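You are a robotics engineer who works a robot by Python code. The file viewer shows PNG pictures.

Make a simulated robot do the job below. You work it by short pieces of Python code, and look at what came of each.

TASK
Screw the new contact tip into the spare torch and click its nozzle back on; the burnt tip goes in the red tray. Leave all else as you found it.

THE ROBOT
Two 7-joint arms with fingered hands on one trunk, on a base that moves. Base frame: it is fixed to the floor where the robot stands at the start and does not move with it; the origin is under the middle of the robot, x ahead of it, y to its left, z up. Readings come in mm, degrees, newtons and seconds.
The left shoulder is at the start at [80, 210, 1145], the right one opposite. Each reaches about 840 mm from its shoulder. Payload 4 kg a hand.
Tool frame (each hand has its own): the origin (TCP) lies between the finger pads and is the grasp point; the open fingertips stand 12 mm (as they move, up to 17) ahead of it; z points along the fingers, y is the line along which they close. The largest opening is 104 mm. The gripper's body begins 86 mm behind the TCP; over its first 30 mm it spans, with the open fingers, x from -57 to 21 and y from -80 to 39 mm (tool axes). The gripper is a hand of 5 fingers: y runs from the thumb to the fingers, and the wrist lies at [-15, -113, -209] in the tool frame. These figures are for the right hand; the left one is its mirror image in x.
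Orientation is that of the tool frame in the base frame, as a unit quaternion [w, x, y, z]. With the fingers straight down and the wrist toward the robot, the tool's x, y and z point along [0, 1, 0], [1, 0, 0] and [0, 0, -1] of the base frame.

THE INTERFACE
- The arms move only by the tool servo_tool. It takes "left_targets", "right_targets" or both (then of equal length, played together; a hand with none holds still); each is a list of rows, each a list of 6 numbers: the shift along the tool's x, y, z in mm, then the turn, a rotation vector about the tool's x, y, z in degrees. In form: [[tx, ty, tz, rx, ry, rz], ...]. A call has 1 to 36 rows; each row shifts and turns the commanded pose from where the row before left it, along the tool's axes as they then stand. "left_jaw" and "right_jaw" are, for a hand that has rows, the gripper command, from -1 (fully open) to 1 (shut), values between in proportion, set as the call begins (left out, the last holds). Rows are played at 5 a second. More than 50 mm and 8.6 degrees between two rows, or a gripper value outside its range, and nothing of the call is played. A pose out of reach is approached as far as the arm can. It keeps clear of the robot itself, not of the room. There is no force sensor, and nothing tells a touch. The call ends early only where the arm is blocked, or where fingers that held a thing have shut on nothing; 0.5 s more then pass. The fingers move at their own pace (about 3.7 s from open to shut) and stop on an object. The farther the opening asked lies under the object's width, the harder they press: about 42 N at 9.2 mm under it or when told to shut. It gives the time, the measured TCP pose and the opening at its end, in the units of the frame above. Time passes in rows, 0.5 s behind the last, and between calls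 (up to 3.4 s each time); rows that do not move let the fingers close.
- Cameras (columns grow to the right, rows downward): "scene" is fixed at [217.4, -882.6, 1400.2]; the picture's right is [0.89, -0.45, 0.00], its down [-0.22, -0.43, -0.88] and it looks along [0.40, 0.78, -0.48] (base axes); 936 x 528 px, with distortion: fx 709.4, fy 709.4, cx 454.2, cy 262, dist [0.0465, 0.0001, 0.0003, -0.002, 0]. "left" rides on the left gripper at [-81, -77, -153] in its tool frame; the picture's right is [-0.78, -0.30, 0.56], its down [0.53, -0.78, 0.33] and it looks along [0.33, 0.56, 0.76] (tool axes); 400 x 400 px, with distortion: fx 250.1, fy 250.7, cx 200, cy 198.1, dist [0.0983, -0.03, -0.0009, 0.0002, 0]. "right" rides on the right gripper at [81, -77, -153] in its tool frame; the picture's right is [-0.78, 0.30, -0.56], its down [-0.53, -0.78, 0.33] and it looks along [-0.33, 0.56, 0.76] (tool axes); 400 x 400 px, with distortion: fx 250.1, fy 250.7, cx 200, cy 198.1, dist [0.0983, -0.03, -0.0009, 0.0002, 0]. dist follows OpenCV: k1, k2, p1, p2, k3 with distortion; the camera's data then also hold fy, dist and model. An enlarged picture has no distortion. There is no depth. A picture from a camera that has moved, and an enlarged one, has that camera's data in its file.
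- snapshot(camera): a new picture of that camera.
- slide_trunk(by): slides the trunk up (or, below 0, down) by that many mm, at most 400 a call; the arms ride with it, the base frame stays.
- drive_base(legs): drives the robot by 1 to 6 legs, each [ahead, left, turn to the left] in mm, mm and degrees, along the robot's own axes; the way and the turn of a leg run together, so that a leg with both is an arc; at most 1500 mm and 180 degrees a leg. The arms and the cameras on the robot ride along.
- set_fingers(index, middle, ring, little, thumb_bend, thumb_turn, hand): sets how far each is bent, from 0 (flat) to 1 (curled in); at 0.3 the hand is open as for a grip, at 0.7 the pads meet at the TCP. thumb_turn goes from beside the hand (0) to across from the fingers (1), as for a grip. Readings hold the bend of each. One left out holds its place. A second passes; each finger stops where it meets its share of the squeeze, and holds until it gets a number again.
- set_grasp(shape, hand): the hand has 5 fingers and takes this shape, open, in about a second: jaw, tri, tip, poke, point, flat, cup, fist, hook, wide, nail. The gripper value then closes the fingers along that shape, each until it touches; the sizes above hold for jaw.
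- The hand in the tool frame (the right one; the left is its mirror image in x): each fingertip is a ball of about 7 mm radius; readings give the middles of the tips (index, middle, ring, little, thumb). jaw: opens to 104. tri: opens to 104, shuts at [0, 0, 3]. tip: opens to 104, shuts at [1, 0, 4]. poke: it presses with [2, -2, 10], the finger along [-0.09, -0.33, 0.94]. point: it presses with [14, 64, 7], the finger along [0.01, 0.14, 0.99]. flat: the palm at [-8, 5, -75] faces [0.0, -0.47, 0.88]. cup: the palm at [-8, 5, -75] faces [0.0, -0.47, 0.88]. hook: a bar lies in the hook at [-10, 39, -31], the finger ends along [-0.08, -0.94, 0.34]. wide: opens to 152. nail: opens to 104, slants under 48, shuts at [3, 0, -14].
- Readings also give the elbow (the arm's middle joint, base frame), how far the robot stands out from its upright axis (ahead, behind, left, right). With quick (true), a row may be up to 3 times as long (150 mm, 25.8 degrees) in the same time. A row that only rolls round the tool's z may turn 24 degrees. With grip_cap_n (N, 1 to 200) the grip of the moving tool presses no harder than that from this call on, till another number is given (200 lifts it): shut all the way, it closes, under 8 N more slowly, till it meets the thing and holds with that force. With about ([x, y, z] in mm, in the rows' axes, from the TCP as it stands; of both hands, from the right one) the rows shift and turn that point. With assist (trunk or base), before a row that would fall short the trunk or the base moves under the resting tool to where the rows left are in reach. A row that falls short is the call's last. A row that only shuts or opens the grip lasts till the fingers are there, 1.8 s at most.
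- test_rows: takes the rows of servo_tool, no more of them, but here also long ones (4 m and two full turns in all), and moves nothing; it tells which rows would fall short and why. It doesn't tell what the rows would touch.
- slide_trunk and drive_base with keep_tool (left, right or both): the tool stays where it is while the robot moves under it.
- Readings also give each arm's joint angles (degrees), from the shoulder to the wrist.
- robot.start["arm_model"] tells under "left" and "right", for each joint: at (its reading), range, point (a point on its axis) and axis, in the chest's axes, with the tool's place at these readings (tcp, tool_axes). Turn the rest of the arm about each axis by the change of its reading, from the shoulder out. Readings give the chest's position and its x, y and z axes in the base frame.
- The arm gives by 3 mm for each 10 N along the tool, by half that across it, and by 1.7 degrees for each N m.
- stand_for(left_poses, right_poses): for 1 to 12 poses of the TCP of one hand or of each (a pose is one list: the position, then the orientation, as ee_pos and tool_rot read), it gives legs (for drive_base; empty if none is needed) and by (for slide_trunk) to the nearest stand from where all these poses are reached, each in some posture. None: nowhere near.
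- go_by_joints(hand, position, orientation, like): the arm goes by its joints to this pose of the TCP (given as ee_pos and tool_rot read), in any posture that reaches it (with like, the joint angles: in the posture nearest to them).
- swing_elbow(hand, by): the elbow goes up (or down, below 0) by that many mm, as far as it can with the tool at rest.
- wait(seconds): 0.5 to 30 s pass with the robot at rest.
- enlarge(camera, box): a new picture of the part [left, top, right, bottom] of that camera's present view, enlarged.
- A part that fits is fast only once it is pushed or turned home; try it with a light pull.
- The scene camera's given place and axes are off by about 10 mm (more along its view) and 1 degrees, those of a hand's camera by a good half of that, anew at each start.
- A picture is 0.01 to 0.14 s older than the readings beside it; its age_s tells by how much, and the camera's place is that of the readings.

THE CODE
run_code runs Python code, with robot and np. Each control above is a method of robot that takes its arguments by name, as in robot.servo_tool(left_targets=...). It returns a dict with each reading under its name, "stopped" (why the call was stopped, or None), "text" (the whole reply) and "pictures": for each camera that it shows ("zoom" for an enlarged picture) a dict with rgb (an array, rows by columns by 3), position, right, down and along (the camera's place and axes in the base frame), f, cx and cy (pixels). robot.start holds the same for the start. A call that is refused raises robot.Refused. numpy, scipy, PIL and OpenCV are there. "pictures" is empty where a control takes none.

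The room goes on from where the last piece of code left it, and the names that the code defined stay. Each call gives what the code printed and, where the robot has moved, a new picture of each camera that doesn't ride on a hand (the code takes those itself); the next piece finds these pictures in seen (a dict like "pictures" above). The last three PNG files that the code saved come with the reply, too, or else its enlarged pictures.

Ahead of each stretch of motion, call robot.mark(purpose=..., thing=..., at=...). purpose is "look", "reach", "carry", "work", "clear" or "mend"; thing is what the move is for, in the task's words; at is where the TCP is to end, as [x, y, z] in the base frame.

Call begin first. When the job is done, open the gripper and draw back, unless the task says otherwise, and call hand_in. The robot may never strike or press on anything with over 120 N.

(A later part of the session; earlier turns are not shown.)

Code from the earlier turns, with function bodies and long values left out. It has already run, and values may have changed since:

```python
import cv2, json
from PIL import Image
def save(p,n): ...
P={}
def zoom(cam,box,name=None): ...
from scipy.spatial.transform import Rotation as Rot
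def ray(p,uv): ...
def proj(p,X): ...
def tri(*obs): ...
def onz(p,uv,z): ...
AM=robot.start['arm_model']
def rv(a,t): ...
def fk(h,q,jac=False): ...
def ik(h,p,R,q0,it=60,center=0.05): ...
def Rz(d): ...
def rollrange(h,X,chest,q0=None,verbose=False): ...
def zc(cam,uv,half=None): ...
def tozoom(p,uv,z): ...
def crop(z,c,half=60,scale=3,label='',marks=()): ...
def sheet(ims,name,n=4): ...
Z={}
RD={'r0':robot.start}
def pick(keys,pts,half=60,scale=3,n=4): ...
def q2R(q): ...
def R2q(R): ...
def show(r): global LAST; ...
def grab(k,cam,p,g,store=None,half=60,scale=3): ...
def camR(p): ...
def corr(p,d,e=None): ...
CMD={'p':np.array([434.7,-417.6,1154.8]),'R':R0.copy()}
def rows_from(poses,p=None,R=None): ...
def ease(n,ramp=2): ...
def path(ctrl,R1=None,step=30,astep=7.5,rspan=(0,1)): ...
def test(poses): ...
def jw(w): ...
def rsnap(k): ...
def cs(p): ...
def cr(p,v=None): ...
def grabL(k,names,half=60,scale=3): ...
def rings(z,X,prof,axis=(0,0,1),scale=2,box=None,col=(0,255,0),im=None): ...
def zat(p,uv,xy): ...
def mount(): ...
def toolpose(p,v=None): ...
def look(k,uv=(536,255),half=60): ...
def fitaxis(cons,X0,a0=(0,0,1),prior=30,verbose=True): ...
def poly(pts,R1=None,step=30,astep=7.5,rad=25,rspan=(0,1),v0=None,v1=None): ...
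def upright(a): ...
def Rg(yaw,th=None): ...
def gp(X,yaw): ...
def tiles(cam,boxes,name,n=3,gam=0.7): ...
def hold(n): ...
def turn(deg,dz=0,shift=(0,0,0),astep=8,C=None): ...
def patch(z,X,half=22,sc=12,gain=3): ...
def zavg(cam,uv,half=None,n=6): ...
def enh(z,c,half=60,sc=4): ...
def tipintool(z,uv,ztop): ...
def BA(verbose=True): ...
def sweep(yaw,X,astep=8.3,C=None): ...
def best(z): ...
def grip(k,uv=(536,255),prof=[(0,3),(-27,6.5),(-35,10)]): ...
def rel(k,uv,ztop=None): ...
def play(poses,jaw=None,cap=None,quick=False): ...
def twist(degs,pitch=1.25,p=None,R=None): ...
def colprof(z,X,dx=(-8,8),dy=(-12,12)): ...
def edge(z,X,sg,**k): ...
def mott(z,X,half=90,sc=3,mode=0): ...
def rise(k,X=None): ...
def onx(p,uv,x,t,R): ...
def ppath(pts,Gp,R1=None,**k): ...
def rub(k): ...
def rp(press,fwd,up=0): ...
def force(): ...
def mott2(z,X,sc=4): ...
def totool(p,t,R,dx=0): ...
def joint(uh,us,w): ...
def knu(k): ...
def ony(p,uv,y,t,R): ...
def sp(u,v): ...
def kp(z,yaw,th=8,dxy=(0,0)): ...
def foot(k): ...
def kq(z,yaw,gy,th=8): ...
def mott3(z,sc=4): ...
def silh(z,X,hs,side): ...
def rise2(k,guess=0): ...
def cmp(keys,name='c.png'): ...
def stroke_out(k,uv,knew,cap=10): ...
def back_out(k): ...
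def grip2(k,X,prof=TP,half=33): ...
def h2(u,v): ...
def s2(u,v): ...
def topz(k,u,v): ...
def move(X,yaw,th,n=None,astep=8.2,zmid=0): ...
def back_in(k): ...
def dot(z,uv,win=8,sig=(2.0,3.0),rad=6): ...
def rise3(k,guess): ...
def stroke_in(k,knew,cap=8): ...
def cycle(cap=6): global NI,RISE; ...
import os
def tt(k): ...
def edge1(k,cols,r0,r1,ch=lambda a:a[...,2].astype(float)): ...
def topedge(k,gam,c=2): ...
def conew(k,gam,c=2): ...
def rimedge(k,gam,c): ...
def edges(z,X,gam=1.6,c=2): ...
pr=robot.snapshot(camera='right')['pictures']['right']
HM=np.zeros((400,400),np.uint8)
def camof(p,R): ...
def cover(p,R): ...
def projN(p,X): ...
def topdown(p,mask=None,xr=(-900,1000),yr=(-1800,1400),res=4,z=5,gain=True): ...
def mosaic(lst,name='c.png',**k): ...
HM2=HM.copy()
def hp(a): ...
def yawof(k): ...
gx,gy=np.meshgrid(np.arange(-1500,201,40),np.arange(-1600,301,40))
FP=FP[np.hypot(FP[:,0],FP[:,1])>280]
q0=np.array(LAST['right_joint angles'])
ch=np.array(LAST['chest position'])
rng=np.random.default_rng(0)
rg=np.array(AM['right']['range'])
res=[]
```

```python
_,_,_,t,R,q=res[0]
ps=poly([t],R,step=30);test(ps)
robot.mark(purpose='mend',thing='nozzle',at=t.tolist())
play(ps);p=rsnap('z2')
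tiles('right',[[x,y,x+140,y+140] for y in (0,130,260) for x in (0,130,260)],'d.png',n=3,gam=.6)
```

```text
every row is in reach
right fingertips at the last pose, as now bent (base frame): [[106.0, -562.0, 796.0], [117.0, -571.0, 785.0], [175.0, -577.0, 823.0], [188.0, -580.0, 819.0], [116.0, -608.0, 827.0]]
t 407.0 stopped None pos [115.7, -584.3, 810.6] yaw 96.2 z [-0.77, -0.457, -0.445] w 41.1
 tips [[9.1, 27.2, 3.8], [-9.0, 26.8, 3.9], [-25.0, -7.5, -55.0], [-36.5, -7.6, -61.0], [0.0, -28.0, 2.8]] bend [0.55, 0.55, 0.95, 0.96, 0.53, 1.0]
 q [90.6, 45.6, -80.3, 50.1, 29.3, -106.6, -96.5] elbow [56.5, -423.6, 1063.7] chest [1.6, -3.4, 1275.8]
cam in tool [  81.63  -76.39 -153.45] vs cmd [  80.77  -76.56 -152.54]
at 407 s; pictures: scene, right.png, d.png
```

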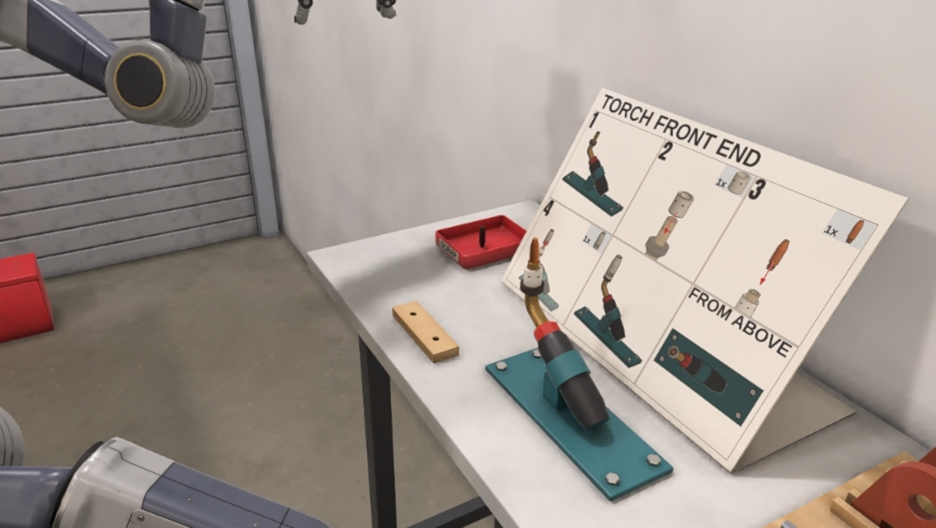

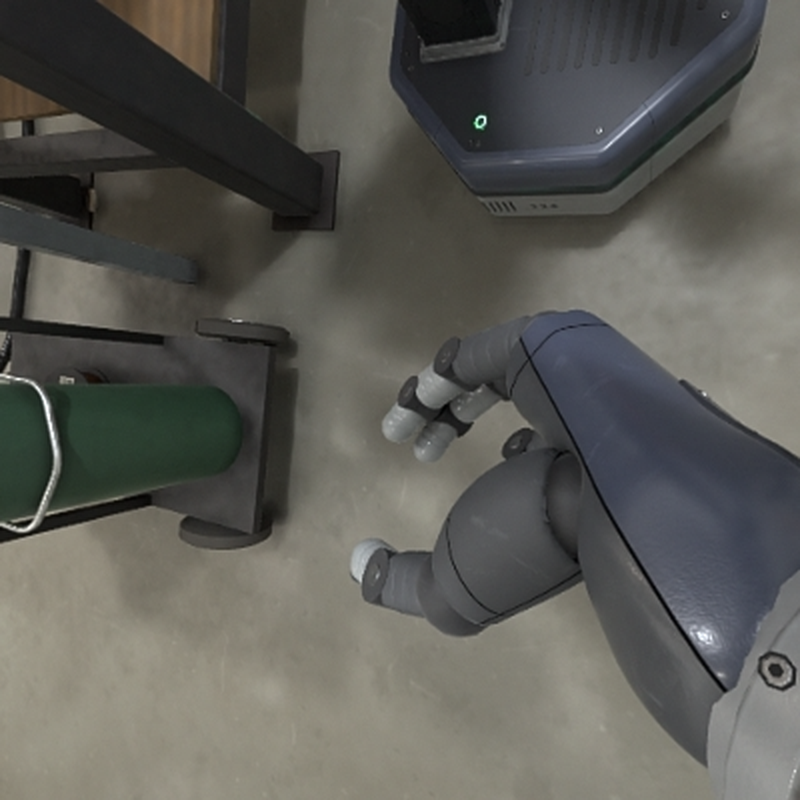

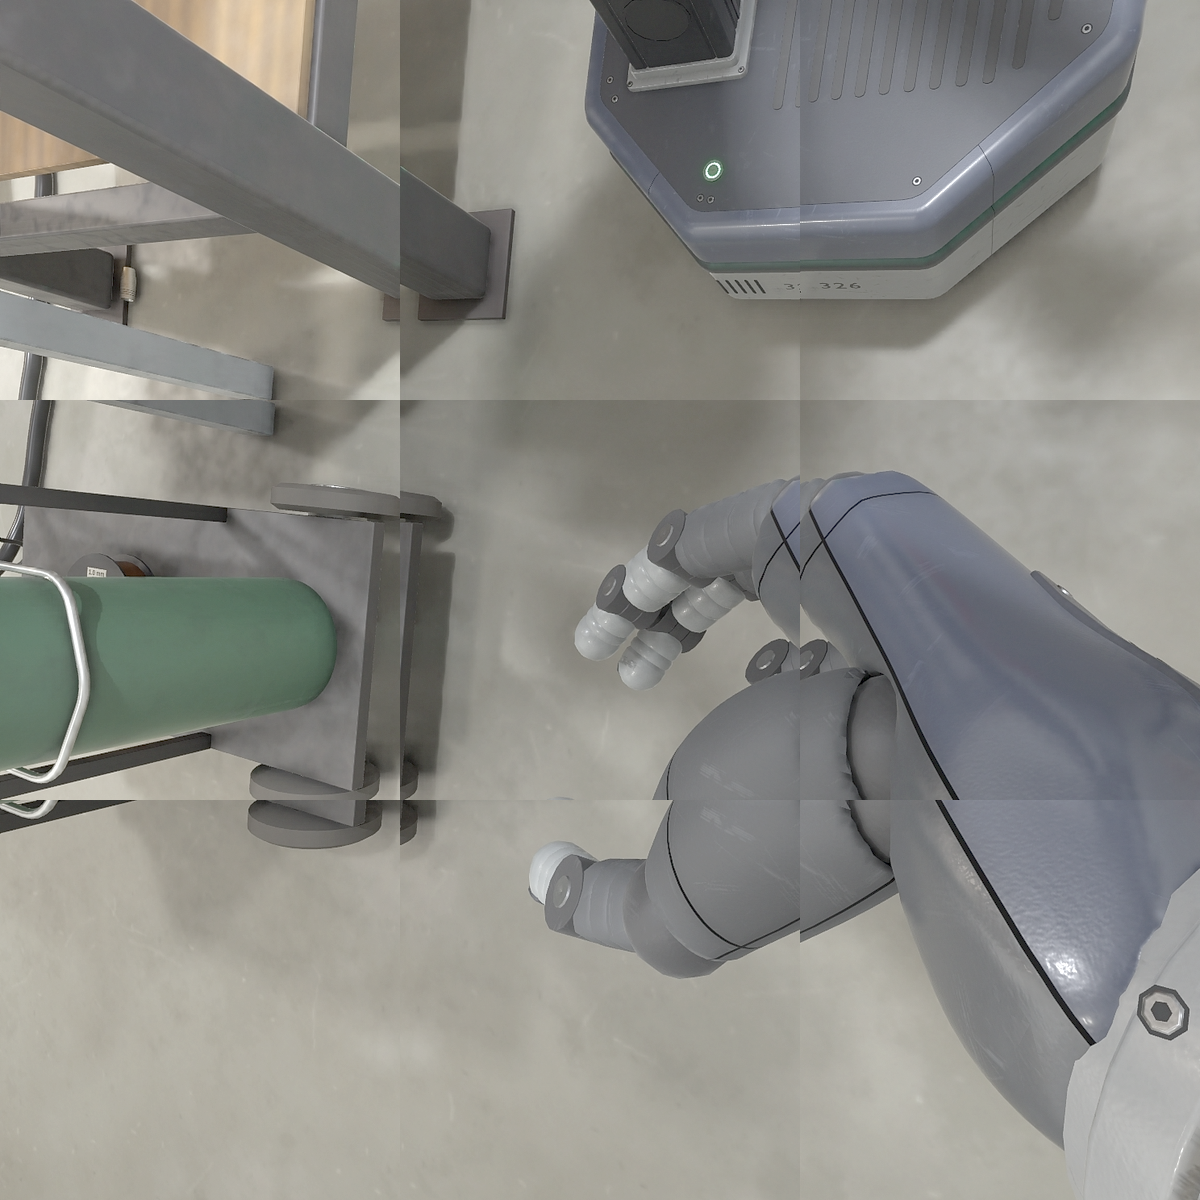

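```python
z=zavg('right',(46,100),20,3);z2=zavg('right',(46,100),45,3)
Image.fromarray(np.hstack([(255*(np.array(Image.fromarray(a['rgb']).resize((800,800),Image.BICUBIC))/255.)**.7).astype(np.uint8) for a in (z,z2)])).save('c.png')
for uv in [(46,94),(46,106),(46,100),(97,135),(146,170),(136,262),(168,115),(169,76),(137,115)]: print(uv,onz(cr(P['z2']),uv,8))
```

```text
(46, 94) [-1308.75  -174.45     8.  ]
(46, 106) [-1303.6   -240.54     8.  ]
(46, 100) [-1306.21  -207.41     8.  ]
(97, 135) [-897.65 -379.93    8.  ]
(146, 170) [-564.93 -526.48    8.  ]
(136, 262) [-562.46 -978.04    8.  ]
(168, 115) [-474.29 -268.99    8.  ]
(169, 76) [-490.37 -102.17    8.  ]
(137, 115) [-649.96 -272.44    8.  ]
at 407 s; pictures: c.png
```

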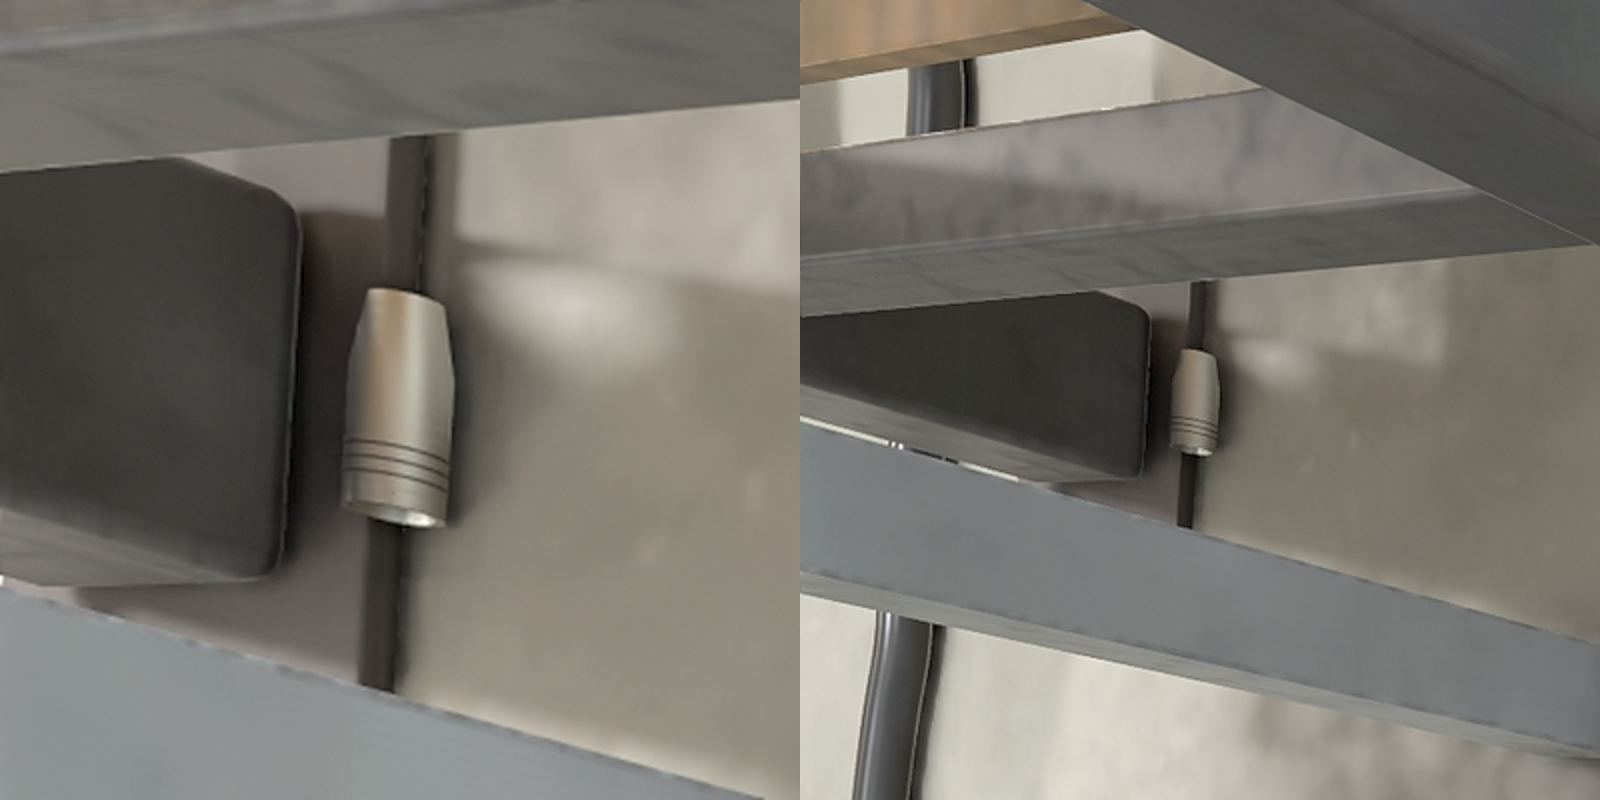

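```python
Z['noz0']=z;NZ=np.array([-1300.,-207,12])
gx,gy=np.meshgrid(np.arange(-3200,-400,80),np.arange(-2400,1301,80));FP=np.c_[gx.ravel(),gy.ravel(),np.zeros(gx.size)+12]
FP=np.r_[FP,FP+[0,0,1000]]
def cover2(p,R):
    o,Rc=camof(p,R);c=(FP-o)@Rc;u=200+262*c[:,0]/c[:,2];v=198+262*c[:,1]/c[:,2]
    ok=(c[:,2]>0)&(u>0)&(u<399)&(v>0)&(v<399);ok[ok]=HM2[v[ok].astype(int),u[ok].astype(int)]==0;return ok
q0=np.array(LAST['right_joint angles']);res=[]
for i in range(30000):
    q=np.clip(q0+[0,20,0,20,0,0,0]+rng.normal(0,1,7)*[15,25,40,25,50,40,60],rg[:,0]+8,rg[:,1]-8)
    t,R,pts=fk('right',q);t=t+ch;o,Rc=camof(t,R)
    if t[0]>330 or t[1]>-430 or o[1]>-480 or (pts[5]+ch)[0]>370 or o[2]<1150 or Rc[0,2]>-.6: continue
    c=cover2(t,R).mean();ang=np.degrees(Rot.from_matrix(R@CMD['R'].T).magnitude())
    res.append((c-ang/900+min(o[2],1450)/3000,c,ang,t,R,q,o))
res.sort(key=lambda r:-r[0])
for r in res[:10]:print(round(r[1],2),round(r[2]),np.round(r[3]),'z',r[4][:,2],'y',r[4][:,1],np.round(r[5]),np.round(r[6]))
```

```text
0.67 59 [ -46. -751. 1236.] z [-0.67 -0.67 -0.31] y [-0.73  0.68  0.09] [  99.  116. -139.   65.   71. -107. -164.] [ 100. -724. 1354.]
0.63 46 [-119. -789. 1316.] z [-0.82 -0.57 -0.04] y [-0.56  0.81 -0.14] [  99.  108. -135.   37.   57. -107. -164.] [  40. -756. 1414.]
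0.66 28 [-182. -696. 1119.] z [-0.94 -0.34 -0.04] y [-0.27  0.8  -0.54] [  98.   53.  -10.   52.  -64. -107. -164.] [ -36. -665. 1236.]
0.63 35 [-201. -727. 1211.] z [-0.96 -0.26  0.07] y [-0.26  0.8  -0.54] [  98.   71.  -10.   33.  -68. -107. -160.] [ -41. -705. 1310.]
0.66 48 [ -80. -803. 1162.] z [-0.77 -0.6  -0.2 ] y [-0.6   0.8  -0.05] [  96.   90. -122.   32.   46. -107. -164.] [  69. -778. 1277.]
0.66 62 [ -59. -766. 1191.] z [-0.69 -0.67 -0.29] y [-0.72  0.68  0.15] [  99.  107. -139.   60.   63. -107. -164.] [  94. -741. 1300.]
0.66 61 [  -2. -787. 1179.] z [-0.65 -0.71 -0.28] y [-0.75  0.65  0.11] [  91.  103. -139.   52.   64. -107. -164.] [ 146. -752. 1292.]
0.65 68 [  70. -759. 1177.] z [-0.52 -0.76 -0.4 ] y [-0.85  0.51  0.14] [  86.  109. -139.   64.   71. -107. -164.] [ 207. -716. 1300.]
0.63 54 [  33. -786. 1165.] z [-0.62 -0.68 -0.39] y [-0.74  0.67 -0.01] [  88.  102. -135.   47.   71. -107. -164.] [ 162. -756. 1301.]
0.55 27 [ -79. -804. 1347.] z [-0.85 -0.53 -0.  ] y [-0.35  0.56 -0.75] [  95.  106.  -98.   24.   38. -107. -144.] [  46. -715. 1459.]
at 407 s; pictures: none, as the robot has not moved
```

```python
_,_,_,t,R,q,o=res[0]
ps=path([[40,-790,980],t],R,step=36);test(ps)
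robot.mark(purpose='mend',thing='nozzle',at=t.tolist())
play(ps);p=rsnap('z3')
def pano(k,cam='right',gam=.7):
    zs=[[robot.enlarge(camera=cam,box=[x,y,x+134,y+134])['pictures']['zoom'] for x in (0,133,266)] for y in (0,133,266)];Z[k,'pano']=zs
    im=(255*(np.vstack([np.hstack([z['rgb'] for z in row]) for row in zs])/255.)**gam).astype(np.uint8);Image.fromarray(im).save(k+'.png')
pano('z3')
```

```text
right hand would fall short: row 15, 16, 17 (row 15: the arm would meet the robot's body; short by 11.0 mm and 1.0 degrees; another posture of the arm reaches the last pose; with assist the robot looks for a place from which the rows are in reach)
right fingertips at the last pose, as now bent (base frame): [[-69.0, -740.0, 1245.0], [-67.0, -734.0, 1228.0], [0.0, -713.0, 1228.0], [7.0, -706.0, 1218.0], [-27.0, -774.0, 1232.0]]
t 410.4 stopped None pos [-25.5, -757.9, 1187.0] yaw 133.6 z [-0.685, -0.654, -0.32] w 41.1
 tips [[9.1, 27.2, 3.8], [-9.0, 26.8, 3.9], [-25.0, -7.5, -55.0], [-36.5, -7.6, -61.0], [0.0, -28.0, 2.8]] bend [0.55, 0.55, 0.95, 0.96, 0.53, 1.0]
 q [100.2, 103.4, -124.2, 59.1, 58.9, -114.3, -159.9] elbow [10.6, -486.8, 1357.4] chest [1.0, -3.4, 1275.6]
cam in tool [  80.76  -76.16 -152.19] vs cmd [  42.13  -94.47 -143.1 ]
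at 410 s; pictures: scene, right.png, z3.png
```

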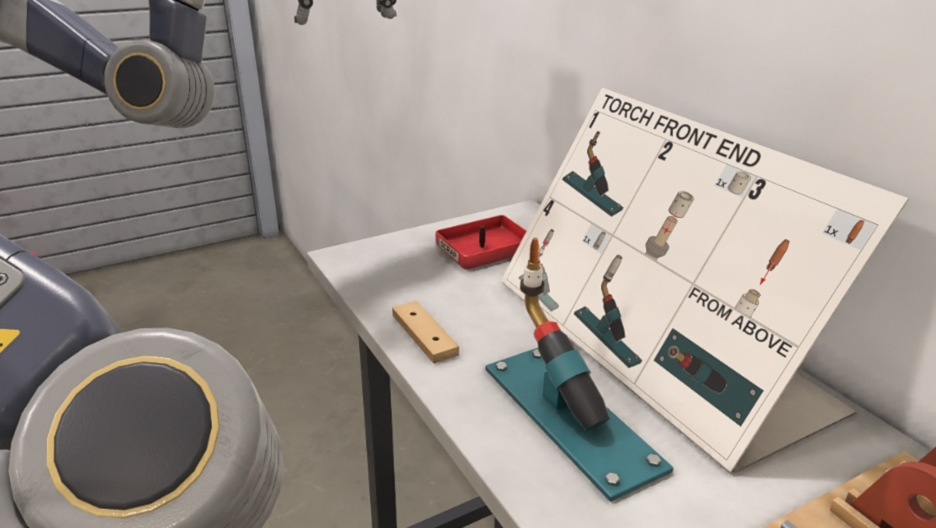

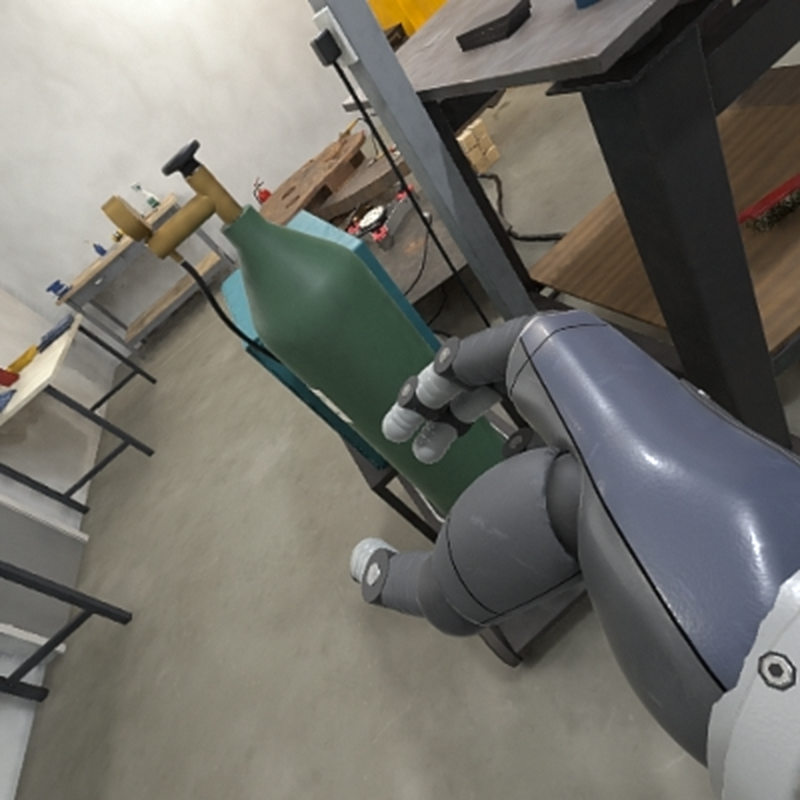

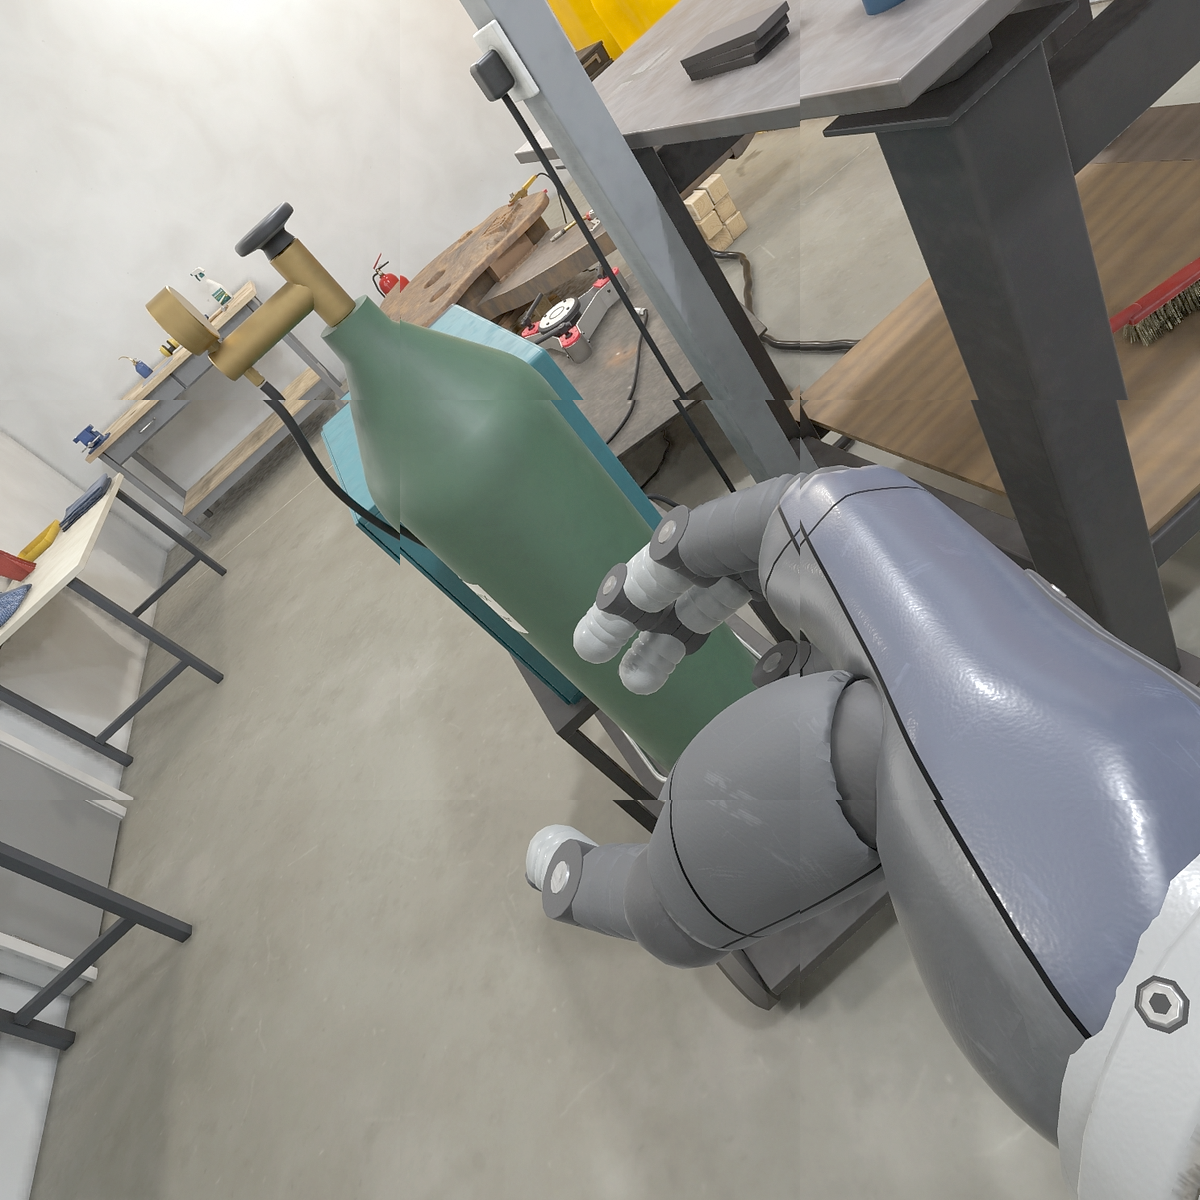

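```python
def resync():
    CMD['p']=np.array(LAST['right_ee_pos'],float);CMD['R']=q2R(LAST['right_tool_rot'])
print(LAST['text'][-700:])
print(robot.test_rows(right_targets=[[0,0,0,0,0,0]])['text'])
R=q2R(LAST['right_tool_rot']);print([np.round(np.array(LAST['right_ee_pos'])+R@np.array(a)) for a in LAST['right_fingertips']])
def view(pics,az,el,fov=90,W=1400,H=1000,name='c.png',gam=.7):
    "upright virtual picture from the same place"
    a,e=np.radians([az,el]);al=np.array([np.cos(a)*np.cos(e),np.sin(a)*np.cos(e),np.sin(e)]);rt=np.array([np.sin(a),-np.cos(a),0]);dn=np.cross(al,rt);f=W/2/np.tan(np.radians(fov/2))
    u,v=np.meshgrid(np.arange(W)-W/2,np.arange(H)-H/2);D=(u.reshape(-1,1)*rt+v.reshape(-1,1)*dn)/f+al;im=np.zeros((H,W,3),np.uint8)
    for p in pics:
        uu,vv,ok=projN(p,p['position']+D*1000);h,w=p['rgb'].shape[:2];ok&=(uu>=0)&(uu<=w-1)&(vv>=0)&(vv<=h-1);ok=ok.reshape(H,W)
        im[ok]=cv2.remap(p['rgb'],uu.reshape(H,W).astype(np.float32),vv.reshape(H,W).astype(np.float32),cv2.INTER_CUBIC)[ok]
    im=(255*(im/255.)**gam).astype(np.uint8)
    if name:Image.fromarray(im).save(name)
    return dict(rgb=im,position=np.array(pics[0]['position']),right=rt,down=dn,along=al,f=f,cx=W/2,cy=H/2)
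def pics(k): return [cr(P[k])]+[cr(z) for row in Z[k,'pano'] for z in row]
V={};V['z3']=view(pics('z3'),182,-25,95)
mosaic([(cr(P['z2']),HM2),(cr(P['z3']),HM2),(cr(pr),HM),(cr(P['z0']),HM2)],'d.png',xr=(-4500,900),yr=(-3200,1500),res=8)
```

```text
95, 0.96, 0.53, 1.0]
right_fingertips: [[9.1, 27.2, 3.8], [-9.0, 26.8, 3.9], [-25.0, -7.5, -55.0], [-36.5, -7.6, -61.0], [0.0, -28.0, 2.8]]
right_joint angles: [100.2, 103.4, -124.2, 59.1, 58.9, -114.3, -159.9]
right_elbow: [10.6, -486.8, 1357.4]
right hand out of reach, approached as far as the arm can: row 15 (row 15: the arm would meet the robot's body; short by 20.0 mm and 2.0 degrees)
right joints allow a turn about the tool's z of: [0.0, -10.0]
trunk travel left (down, up): [-650.0, 190.0]
robot x, y, heading: [2.0, 1.2, -0.5]
stands out: [596.0, 270.0, 298.0, 793.0]
chest position: [1.0, -3.4, 1275.6]
chest axes: [[1.0, -0.0035, -0.0017], [0.0035, 1.0, 0.0024], [0.0017, -0.0024, 1.0]]
every row is in reach
right fingertips at the last pose, as now bent (base frame): [[-53.0, -743.0, 1191.0], [-49.0, -739.0, 1174.0], [19.0, -722.0, 1178.0], [27.0, -716.0, 1169.0], [-12.0, -780.0, 1183.0]]
[array([ -49., -743., 1194.]), array([ -45., -739., 1177.]), array([  23., -722., 1181.]), array([  30., -716., 1172.]), array([  -8., -780., 1186.])]
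at 410 s; pictures: scene, c.png, d.png
```

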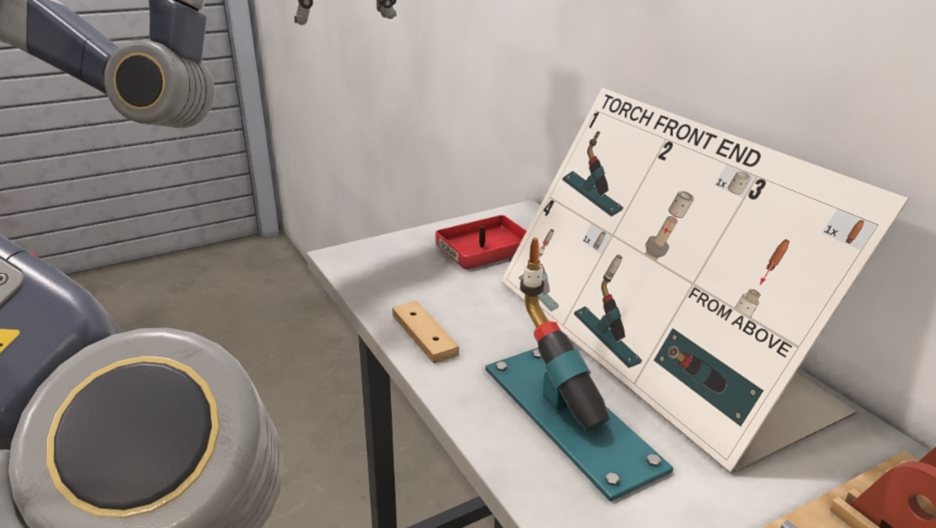

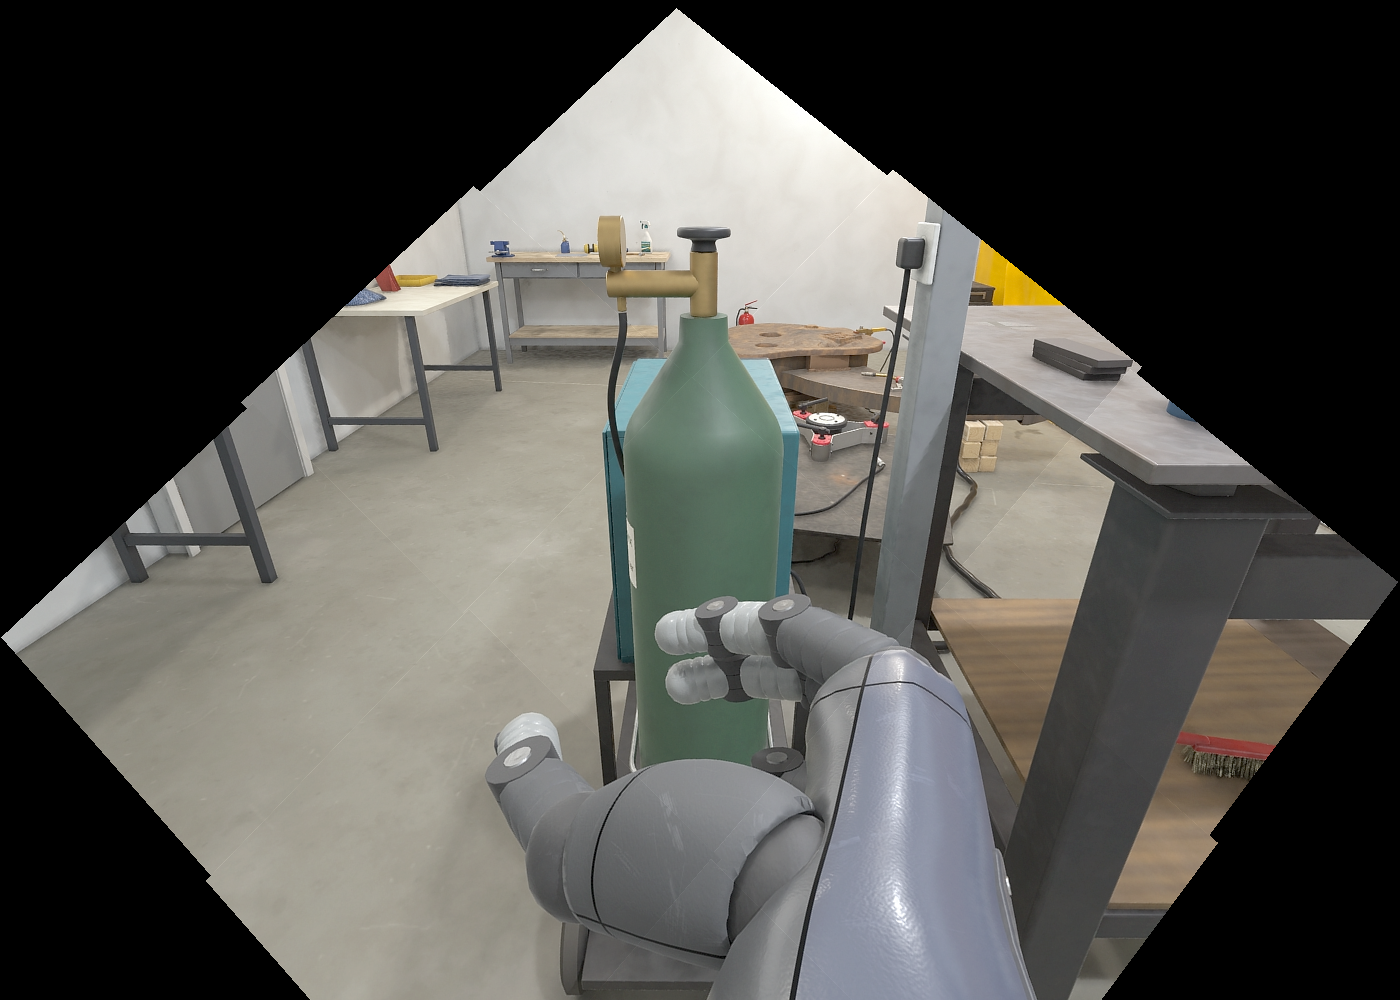

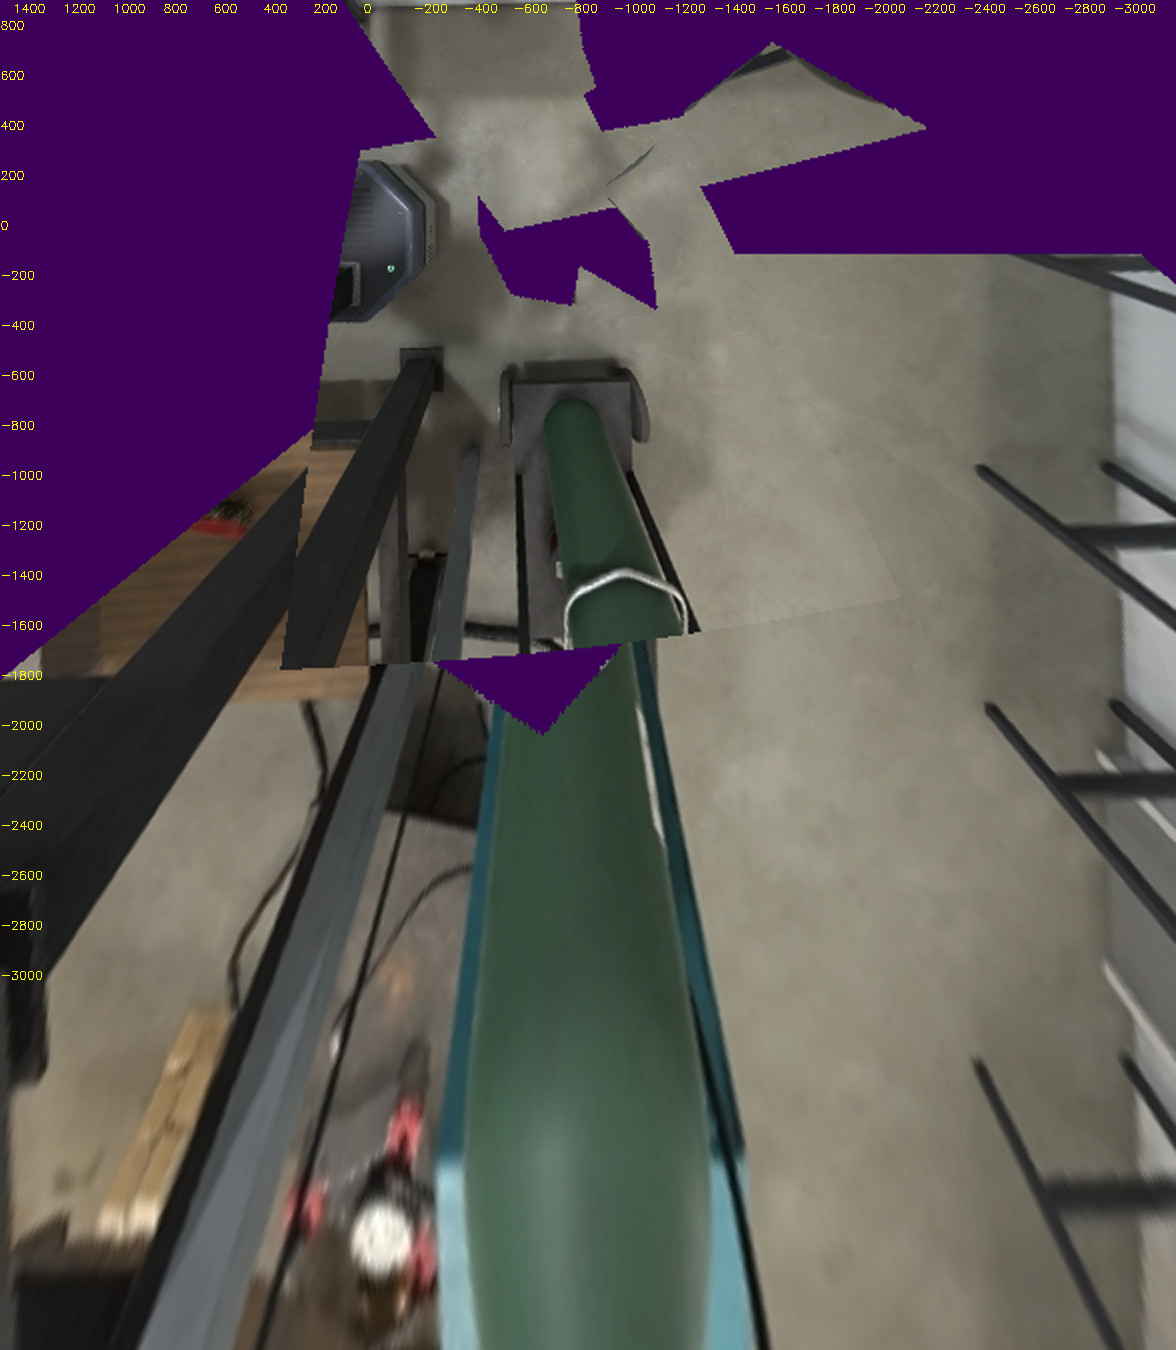

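```python
zs=[zc('right',uv,33) for uv in [(215,150),(190,105),(250,115),(230,70),(165,85),(280,80),(265,155),(375,45),(200,20)]]
Z['z3','more']=zs
V['z3b']=view(pics('z3')+[cr(z) for z in zs],163,-20,36,1400,1300,gam=.6)
```

```text
at 410 s; pictures: c.png
```

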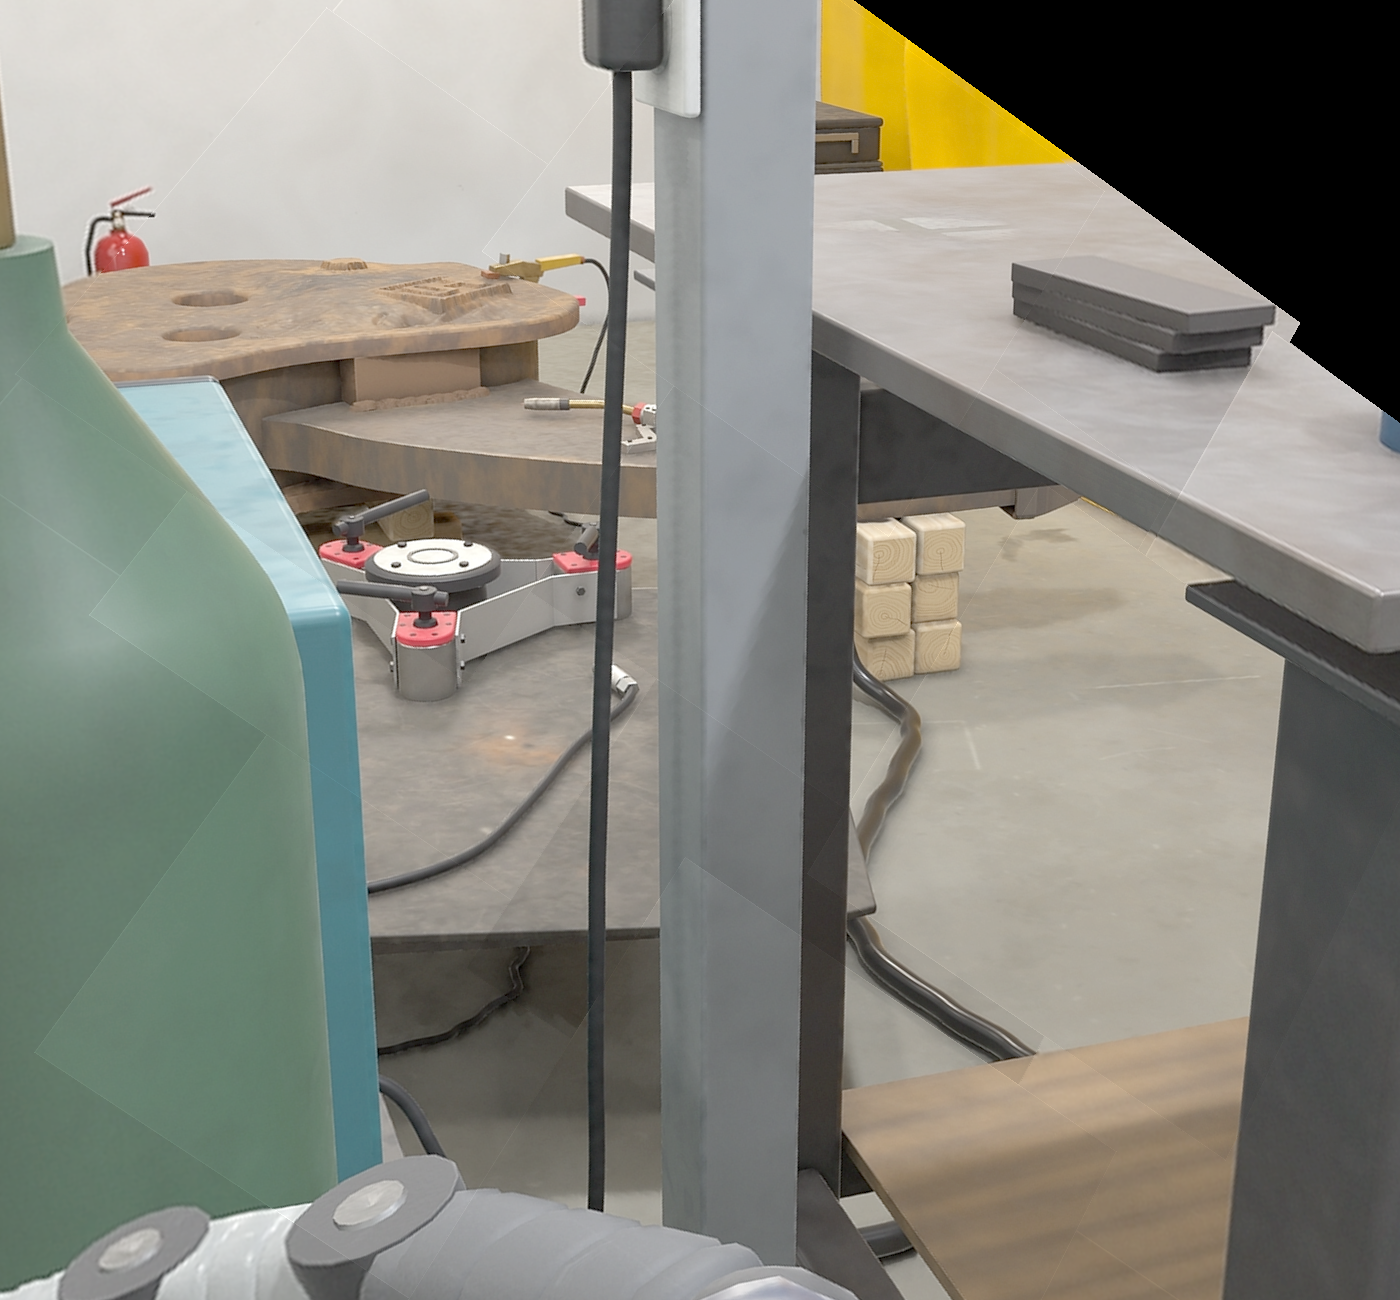

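```python
def go(poses,**k):
    for i in range(0,len(poses),36):
        t=robot.test_rows(right_targets=rows_from(poses[i:i+36]))['text']
        if not t.startswith('every row'): print('NOT PLAYED:',t);return None
        r=play(poses[i:i+36],**k)
        if r['stopped']:return r
    return r
resync();CMD['p']=CMD['p']+[-4,0,-3]
FP=np.array([[x,y,z] for x in (-1200,-1600,-2000,-2500) for y in (-1100,-800,-500,-200,100) for z in (0,300,700)]+[[-600,-200,0],[-600,-550,0],[-900,-400,0],[-900,-200,0],[-450,-330,880]],float)
q0=np.array(RD['z2']['right_joint angles']);res=[]
for i in range(40000):
    q=np.clip(q0+[0,-10,0,0,0,0,-30]+rng.normal(0,1,7)*[15,20,30,25,40,30,40],rg[:,0]+12,rg[:,1]-12)
    t,R,pts=fk('right',q);t=t+ch;o,Rc=camof(t,R)
    if t[0]>330 or t[1]>-380 or abs(o[1]+450)>30 or (pts[5]+ch)[0]>350 or o[0]>350 or Rc[0,2]>-.6: continue
    c=cover2(t,R).mean();ang=np.degrees(Rot.from_matrix(R@CMD['R'].T).magnitude())
    res.append((c-ang/900-max(o[2],750)/3000,c,ang,t,R,q,o))
res.sort(key=lambda r:-r[0])
for r in res[:8]:
    print(round(r[1],2),round(r[2]),np.round(r[3]),'z',r[4][:,2],'y',r[4][:,1],np.round(r[5]),np.round(r[6]))
    print('   ',robot.test_rows(right_targets=rows_from(path([[40,-760,960],r[3]],r[4],step=36)))['text'][:150].split('\n')[0])
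```

```text
0.97 31 [   1. -510.  750.] z [-0.8  -0.61 -0.03] y [-0.55  0.73 -0.4 ] [  80.   21.  -50.   27.  -27. -103. -105.] [ 143. -448.  860.]
    every row is in reach
0.95 21 [  31. -523.  752.] z [-0.78 -0.61 -0.1 ] y [-0.58  0.78 -0.25] [  67.   30.  -59.   14.   -6. -103. -111.] [ 177. -477.  864.]
    every row is in reach
0.92 7 [  39. -472.  719.] z [-0.71 -0.68 -0.21] y [-0.69  0.73 -0.04] [  61.   24.  -69.   14.    4. -103. -117.] [ 185. -435.  834.]
    every row is in reach
0.97 37 [ -36. -513.  752.] z [-0.89 -0.45 -0.09] y [-0.37  0.82 -0.45] [  95.   32.  -90.   29.   13. -103.  -98.] [ 106. -477.  872.]
    every row is in reach
0.91 2 [ -12. -480.  685.] z [-0.69 -0.64 -0.35] y [-0.68  0.73  0.02] [  75.   23.  -76.   14.    3.  -94. -125.] [ 125. -459.  813.]
    every row is in reach
0.95 26 [  21. -517.  761.] z [-0.82 -0.57 -0.07] y [-0.52  0.79 -0.32] [  75.   38. -116.   21.   49. -103.  -98.] [ 168. -472.  872.]
    every row is in reach
0.92 19 [ -83. -488.  708.] z [-0.76 -0.65 -0.09] y [-0.62  0.75 -0.22] [  91.   22.  -86.   14.   -4.  -92. -107.] [  64. -438.  817.]
    every row is in reach
0.92 9 [ -21. -477.  722.] z [-0.75 -0.6  -0.28] y [-0.59  0.8  -0.1 ] [  95.   30. -113.   33.   27. -103. -112.] [ 116. -454.  850.]
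    every row is in reach
at 410 s; pictures: scene
```

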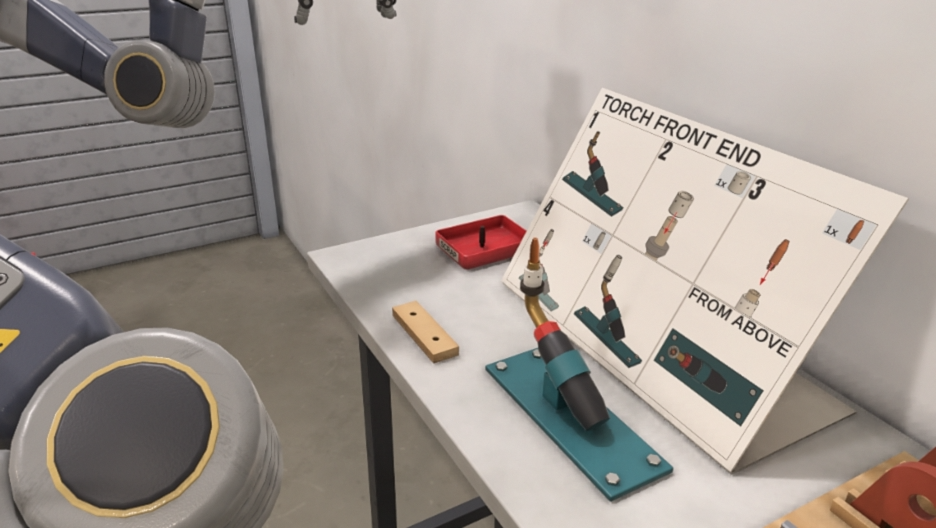

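```python
_,_,_,t,R,q,o=res[1]
robot.mark(purpose='mend',thing='nozzle',at=t.tolist())
go(path([[40,-760,960],t],R,step=36));p=rsnap('z4');pano('z4');os.remove('z4.png');os.remove('right.png')
V['z4']=view(pics('z4'),175,-22,85,1400,1200,gam=.6)
zs=[zc('right',proj(cr(p),X),33) for X in [(-1300,-207,0),(-1700,-450,0),(-1800,-450,350),(-1800,-50,350),(-1400,-100,300),(-1400,-600,200),(-1000,-450,0)]];Z['z4','more']=zs
V['z4b']=view(pics('z4')+[cr(z) for z in zs],174,-20,36,1300,1300,name='d.png',gam=.55)
```

```text
t 414.3 stopped None pos [29.9, -523.4, 752.3] yaw 126.7 z [-0.785, -0.613, -0.088] w 41.1
 tips [[9.1, 27.2, 3.8], [-9.0, 26.8, 3.9], [-25.0, -7.5, -55.0], [-36.5, -7.6, -61.0], [0.0, -28.0, 2.8]] bend [0.55, 0.55, 0.95, 0.96, 0.53, 1.0]
 q [68.5, 37.9, -122.7, 16.5, 57.8, -100.7, -102.9] elbow [129.0, -393.7, 1045.8] chest [1.2, -2.1, 1275.1]
cam in tool [  82.46  -76.55 -153.39] vs cmd [  81.41  -76.32 -152.93]
at 414 s; pictures: scene, c.png, d.png
```

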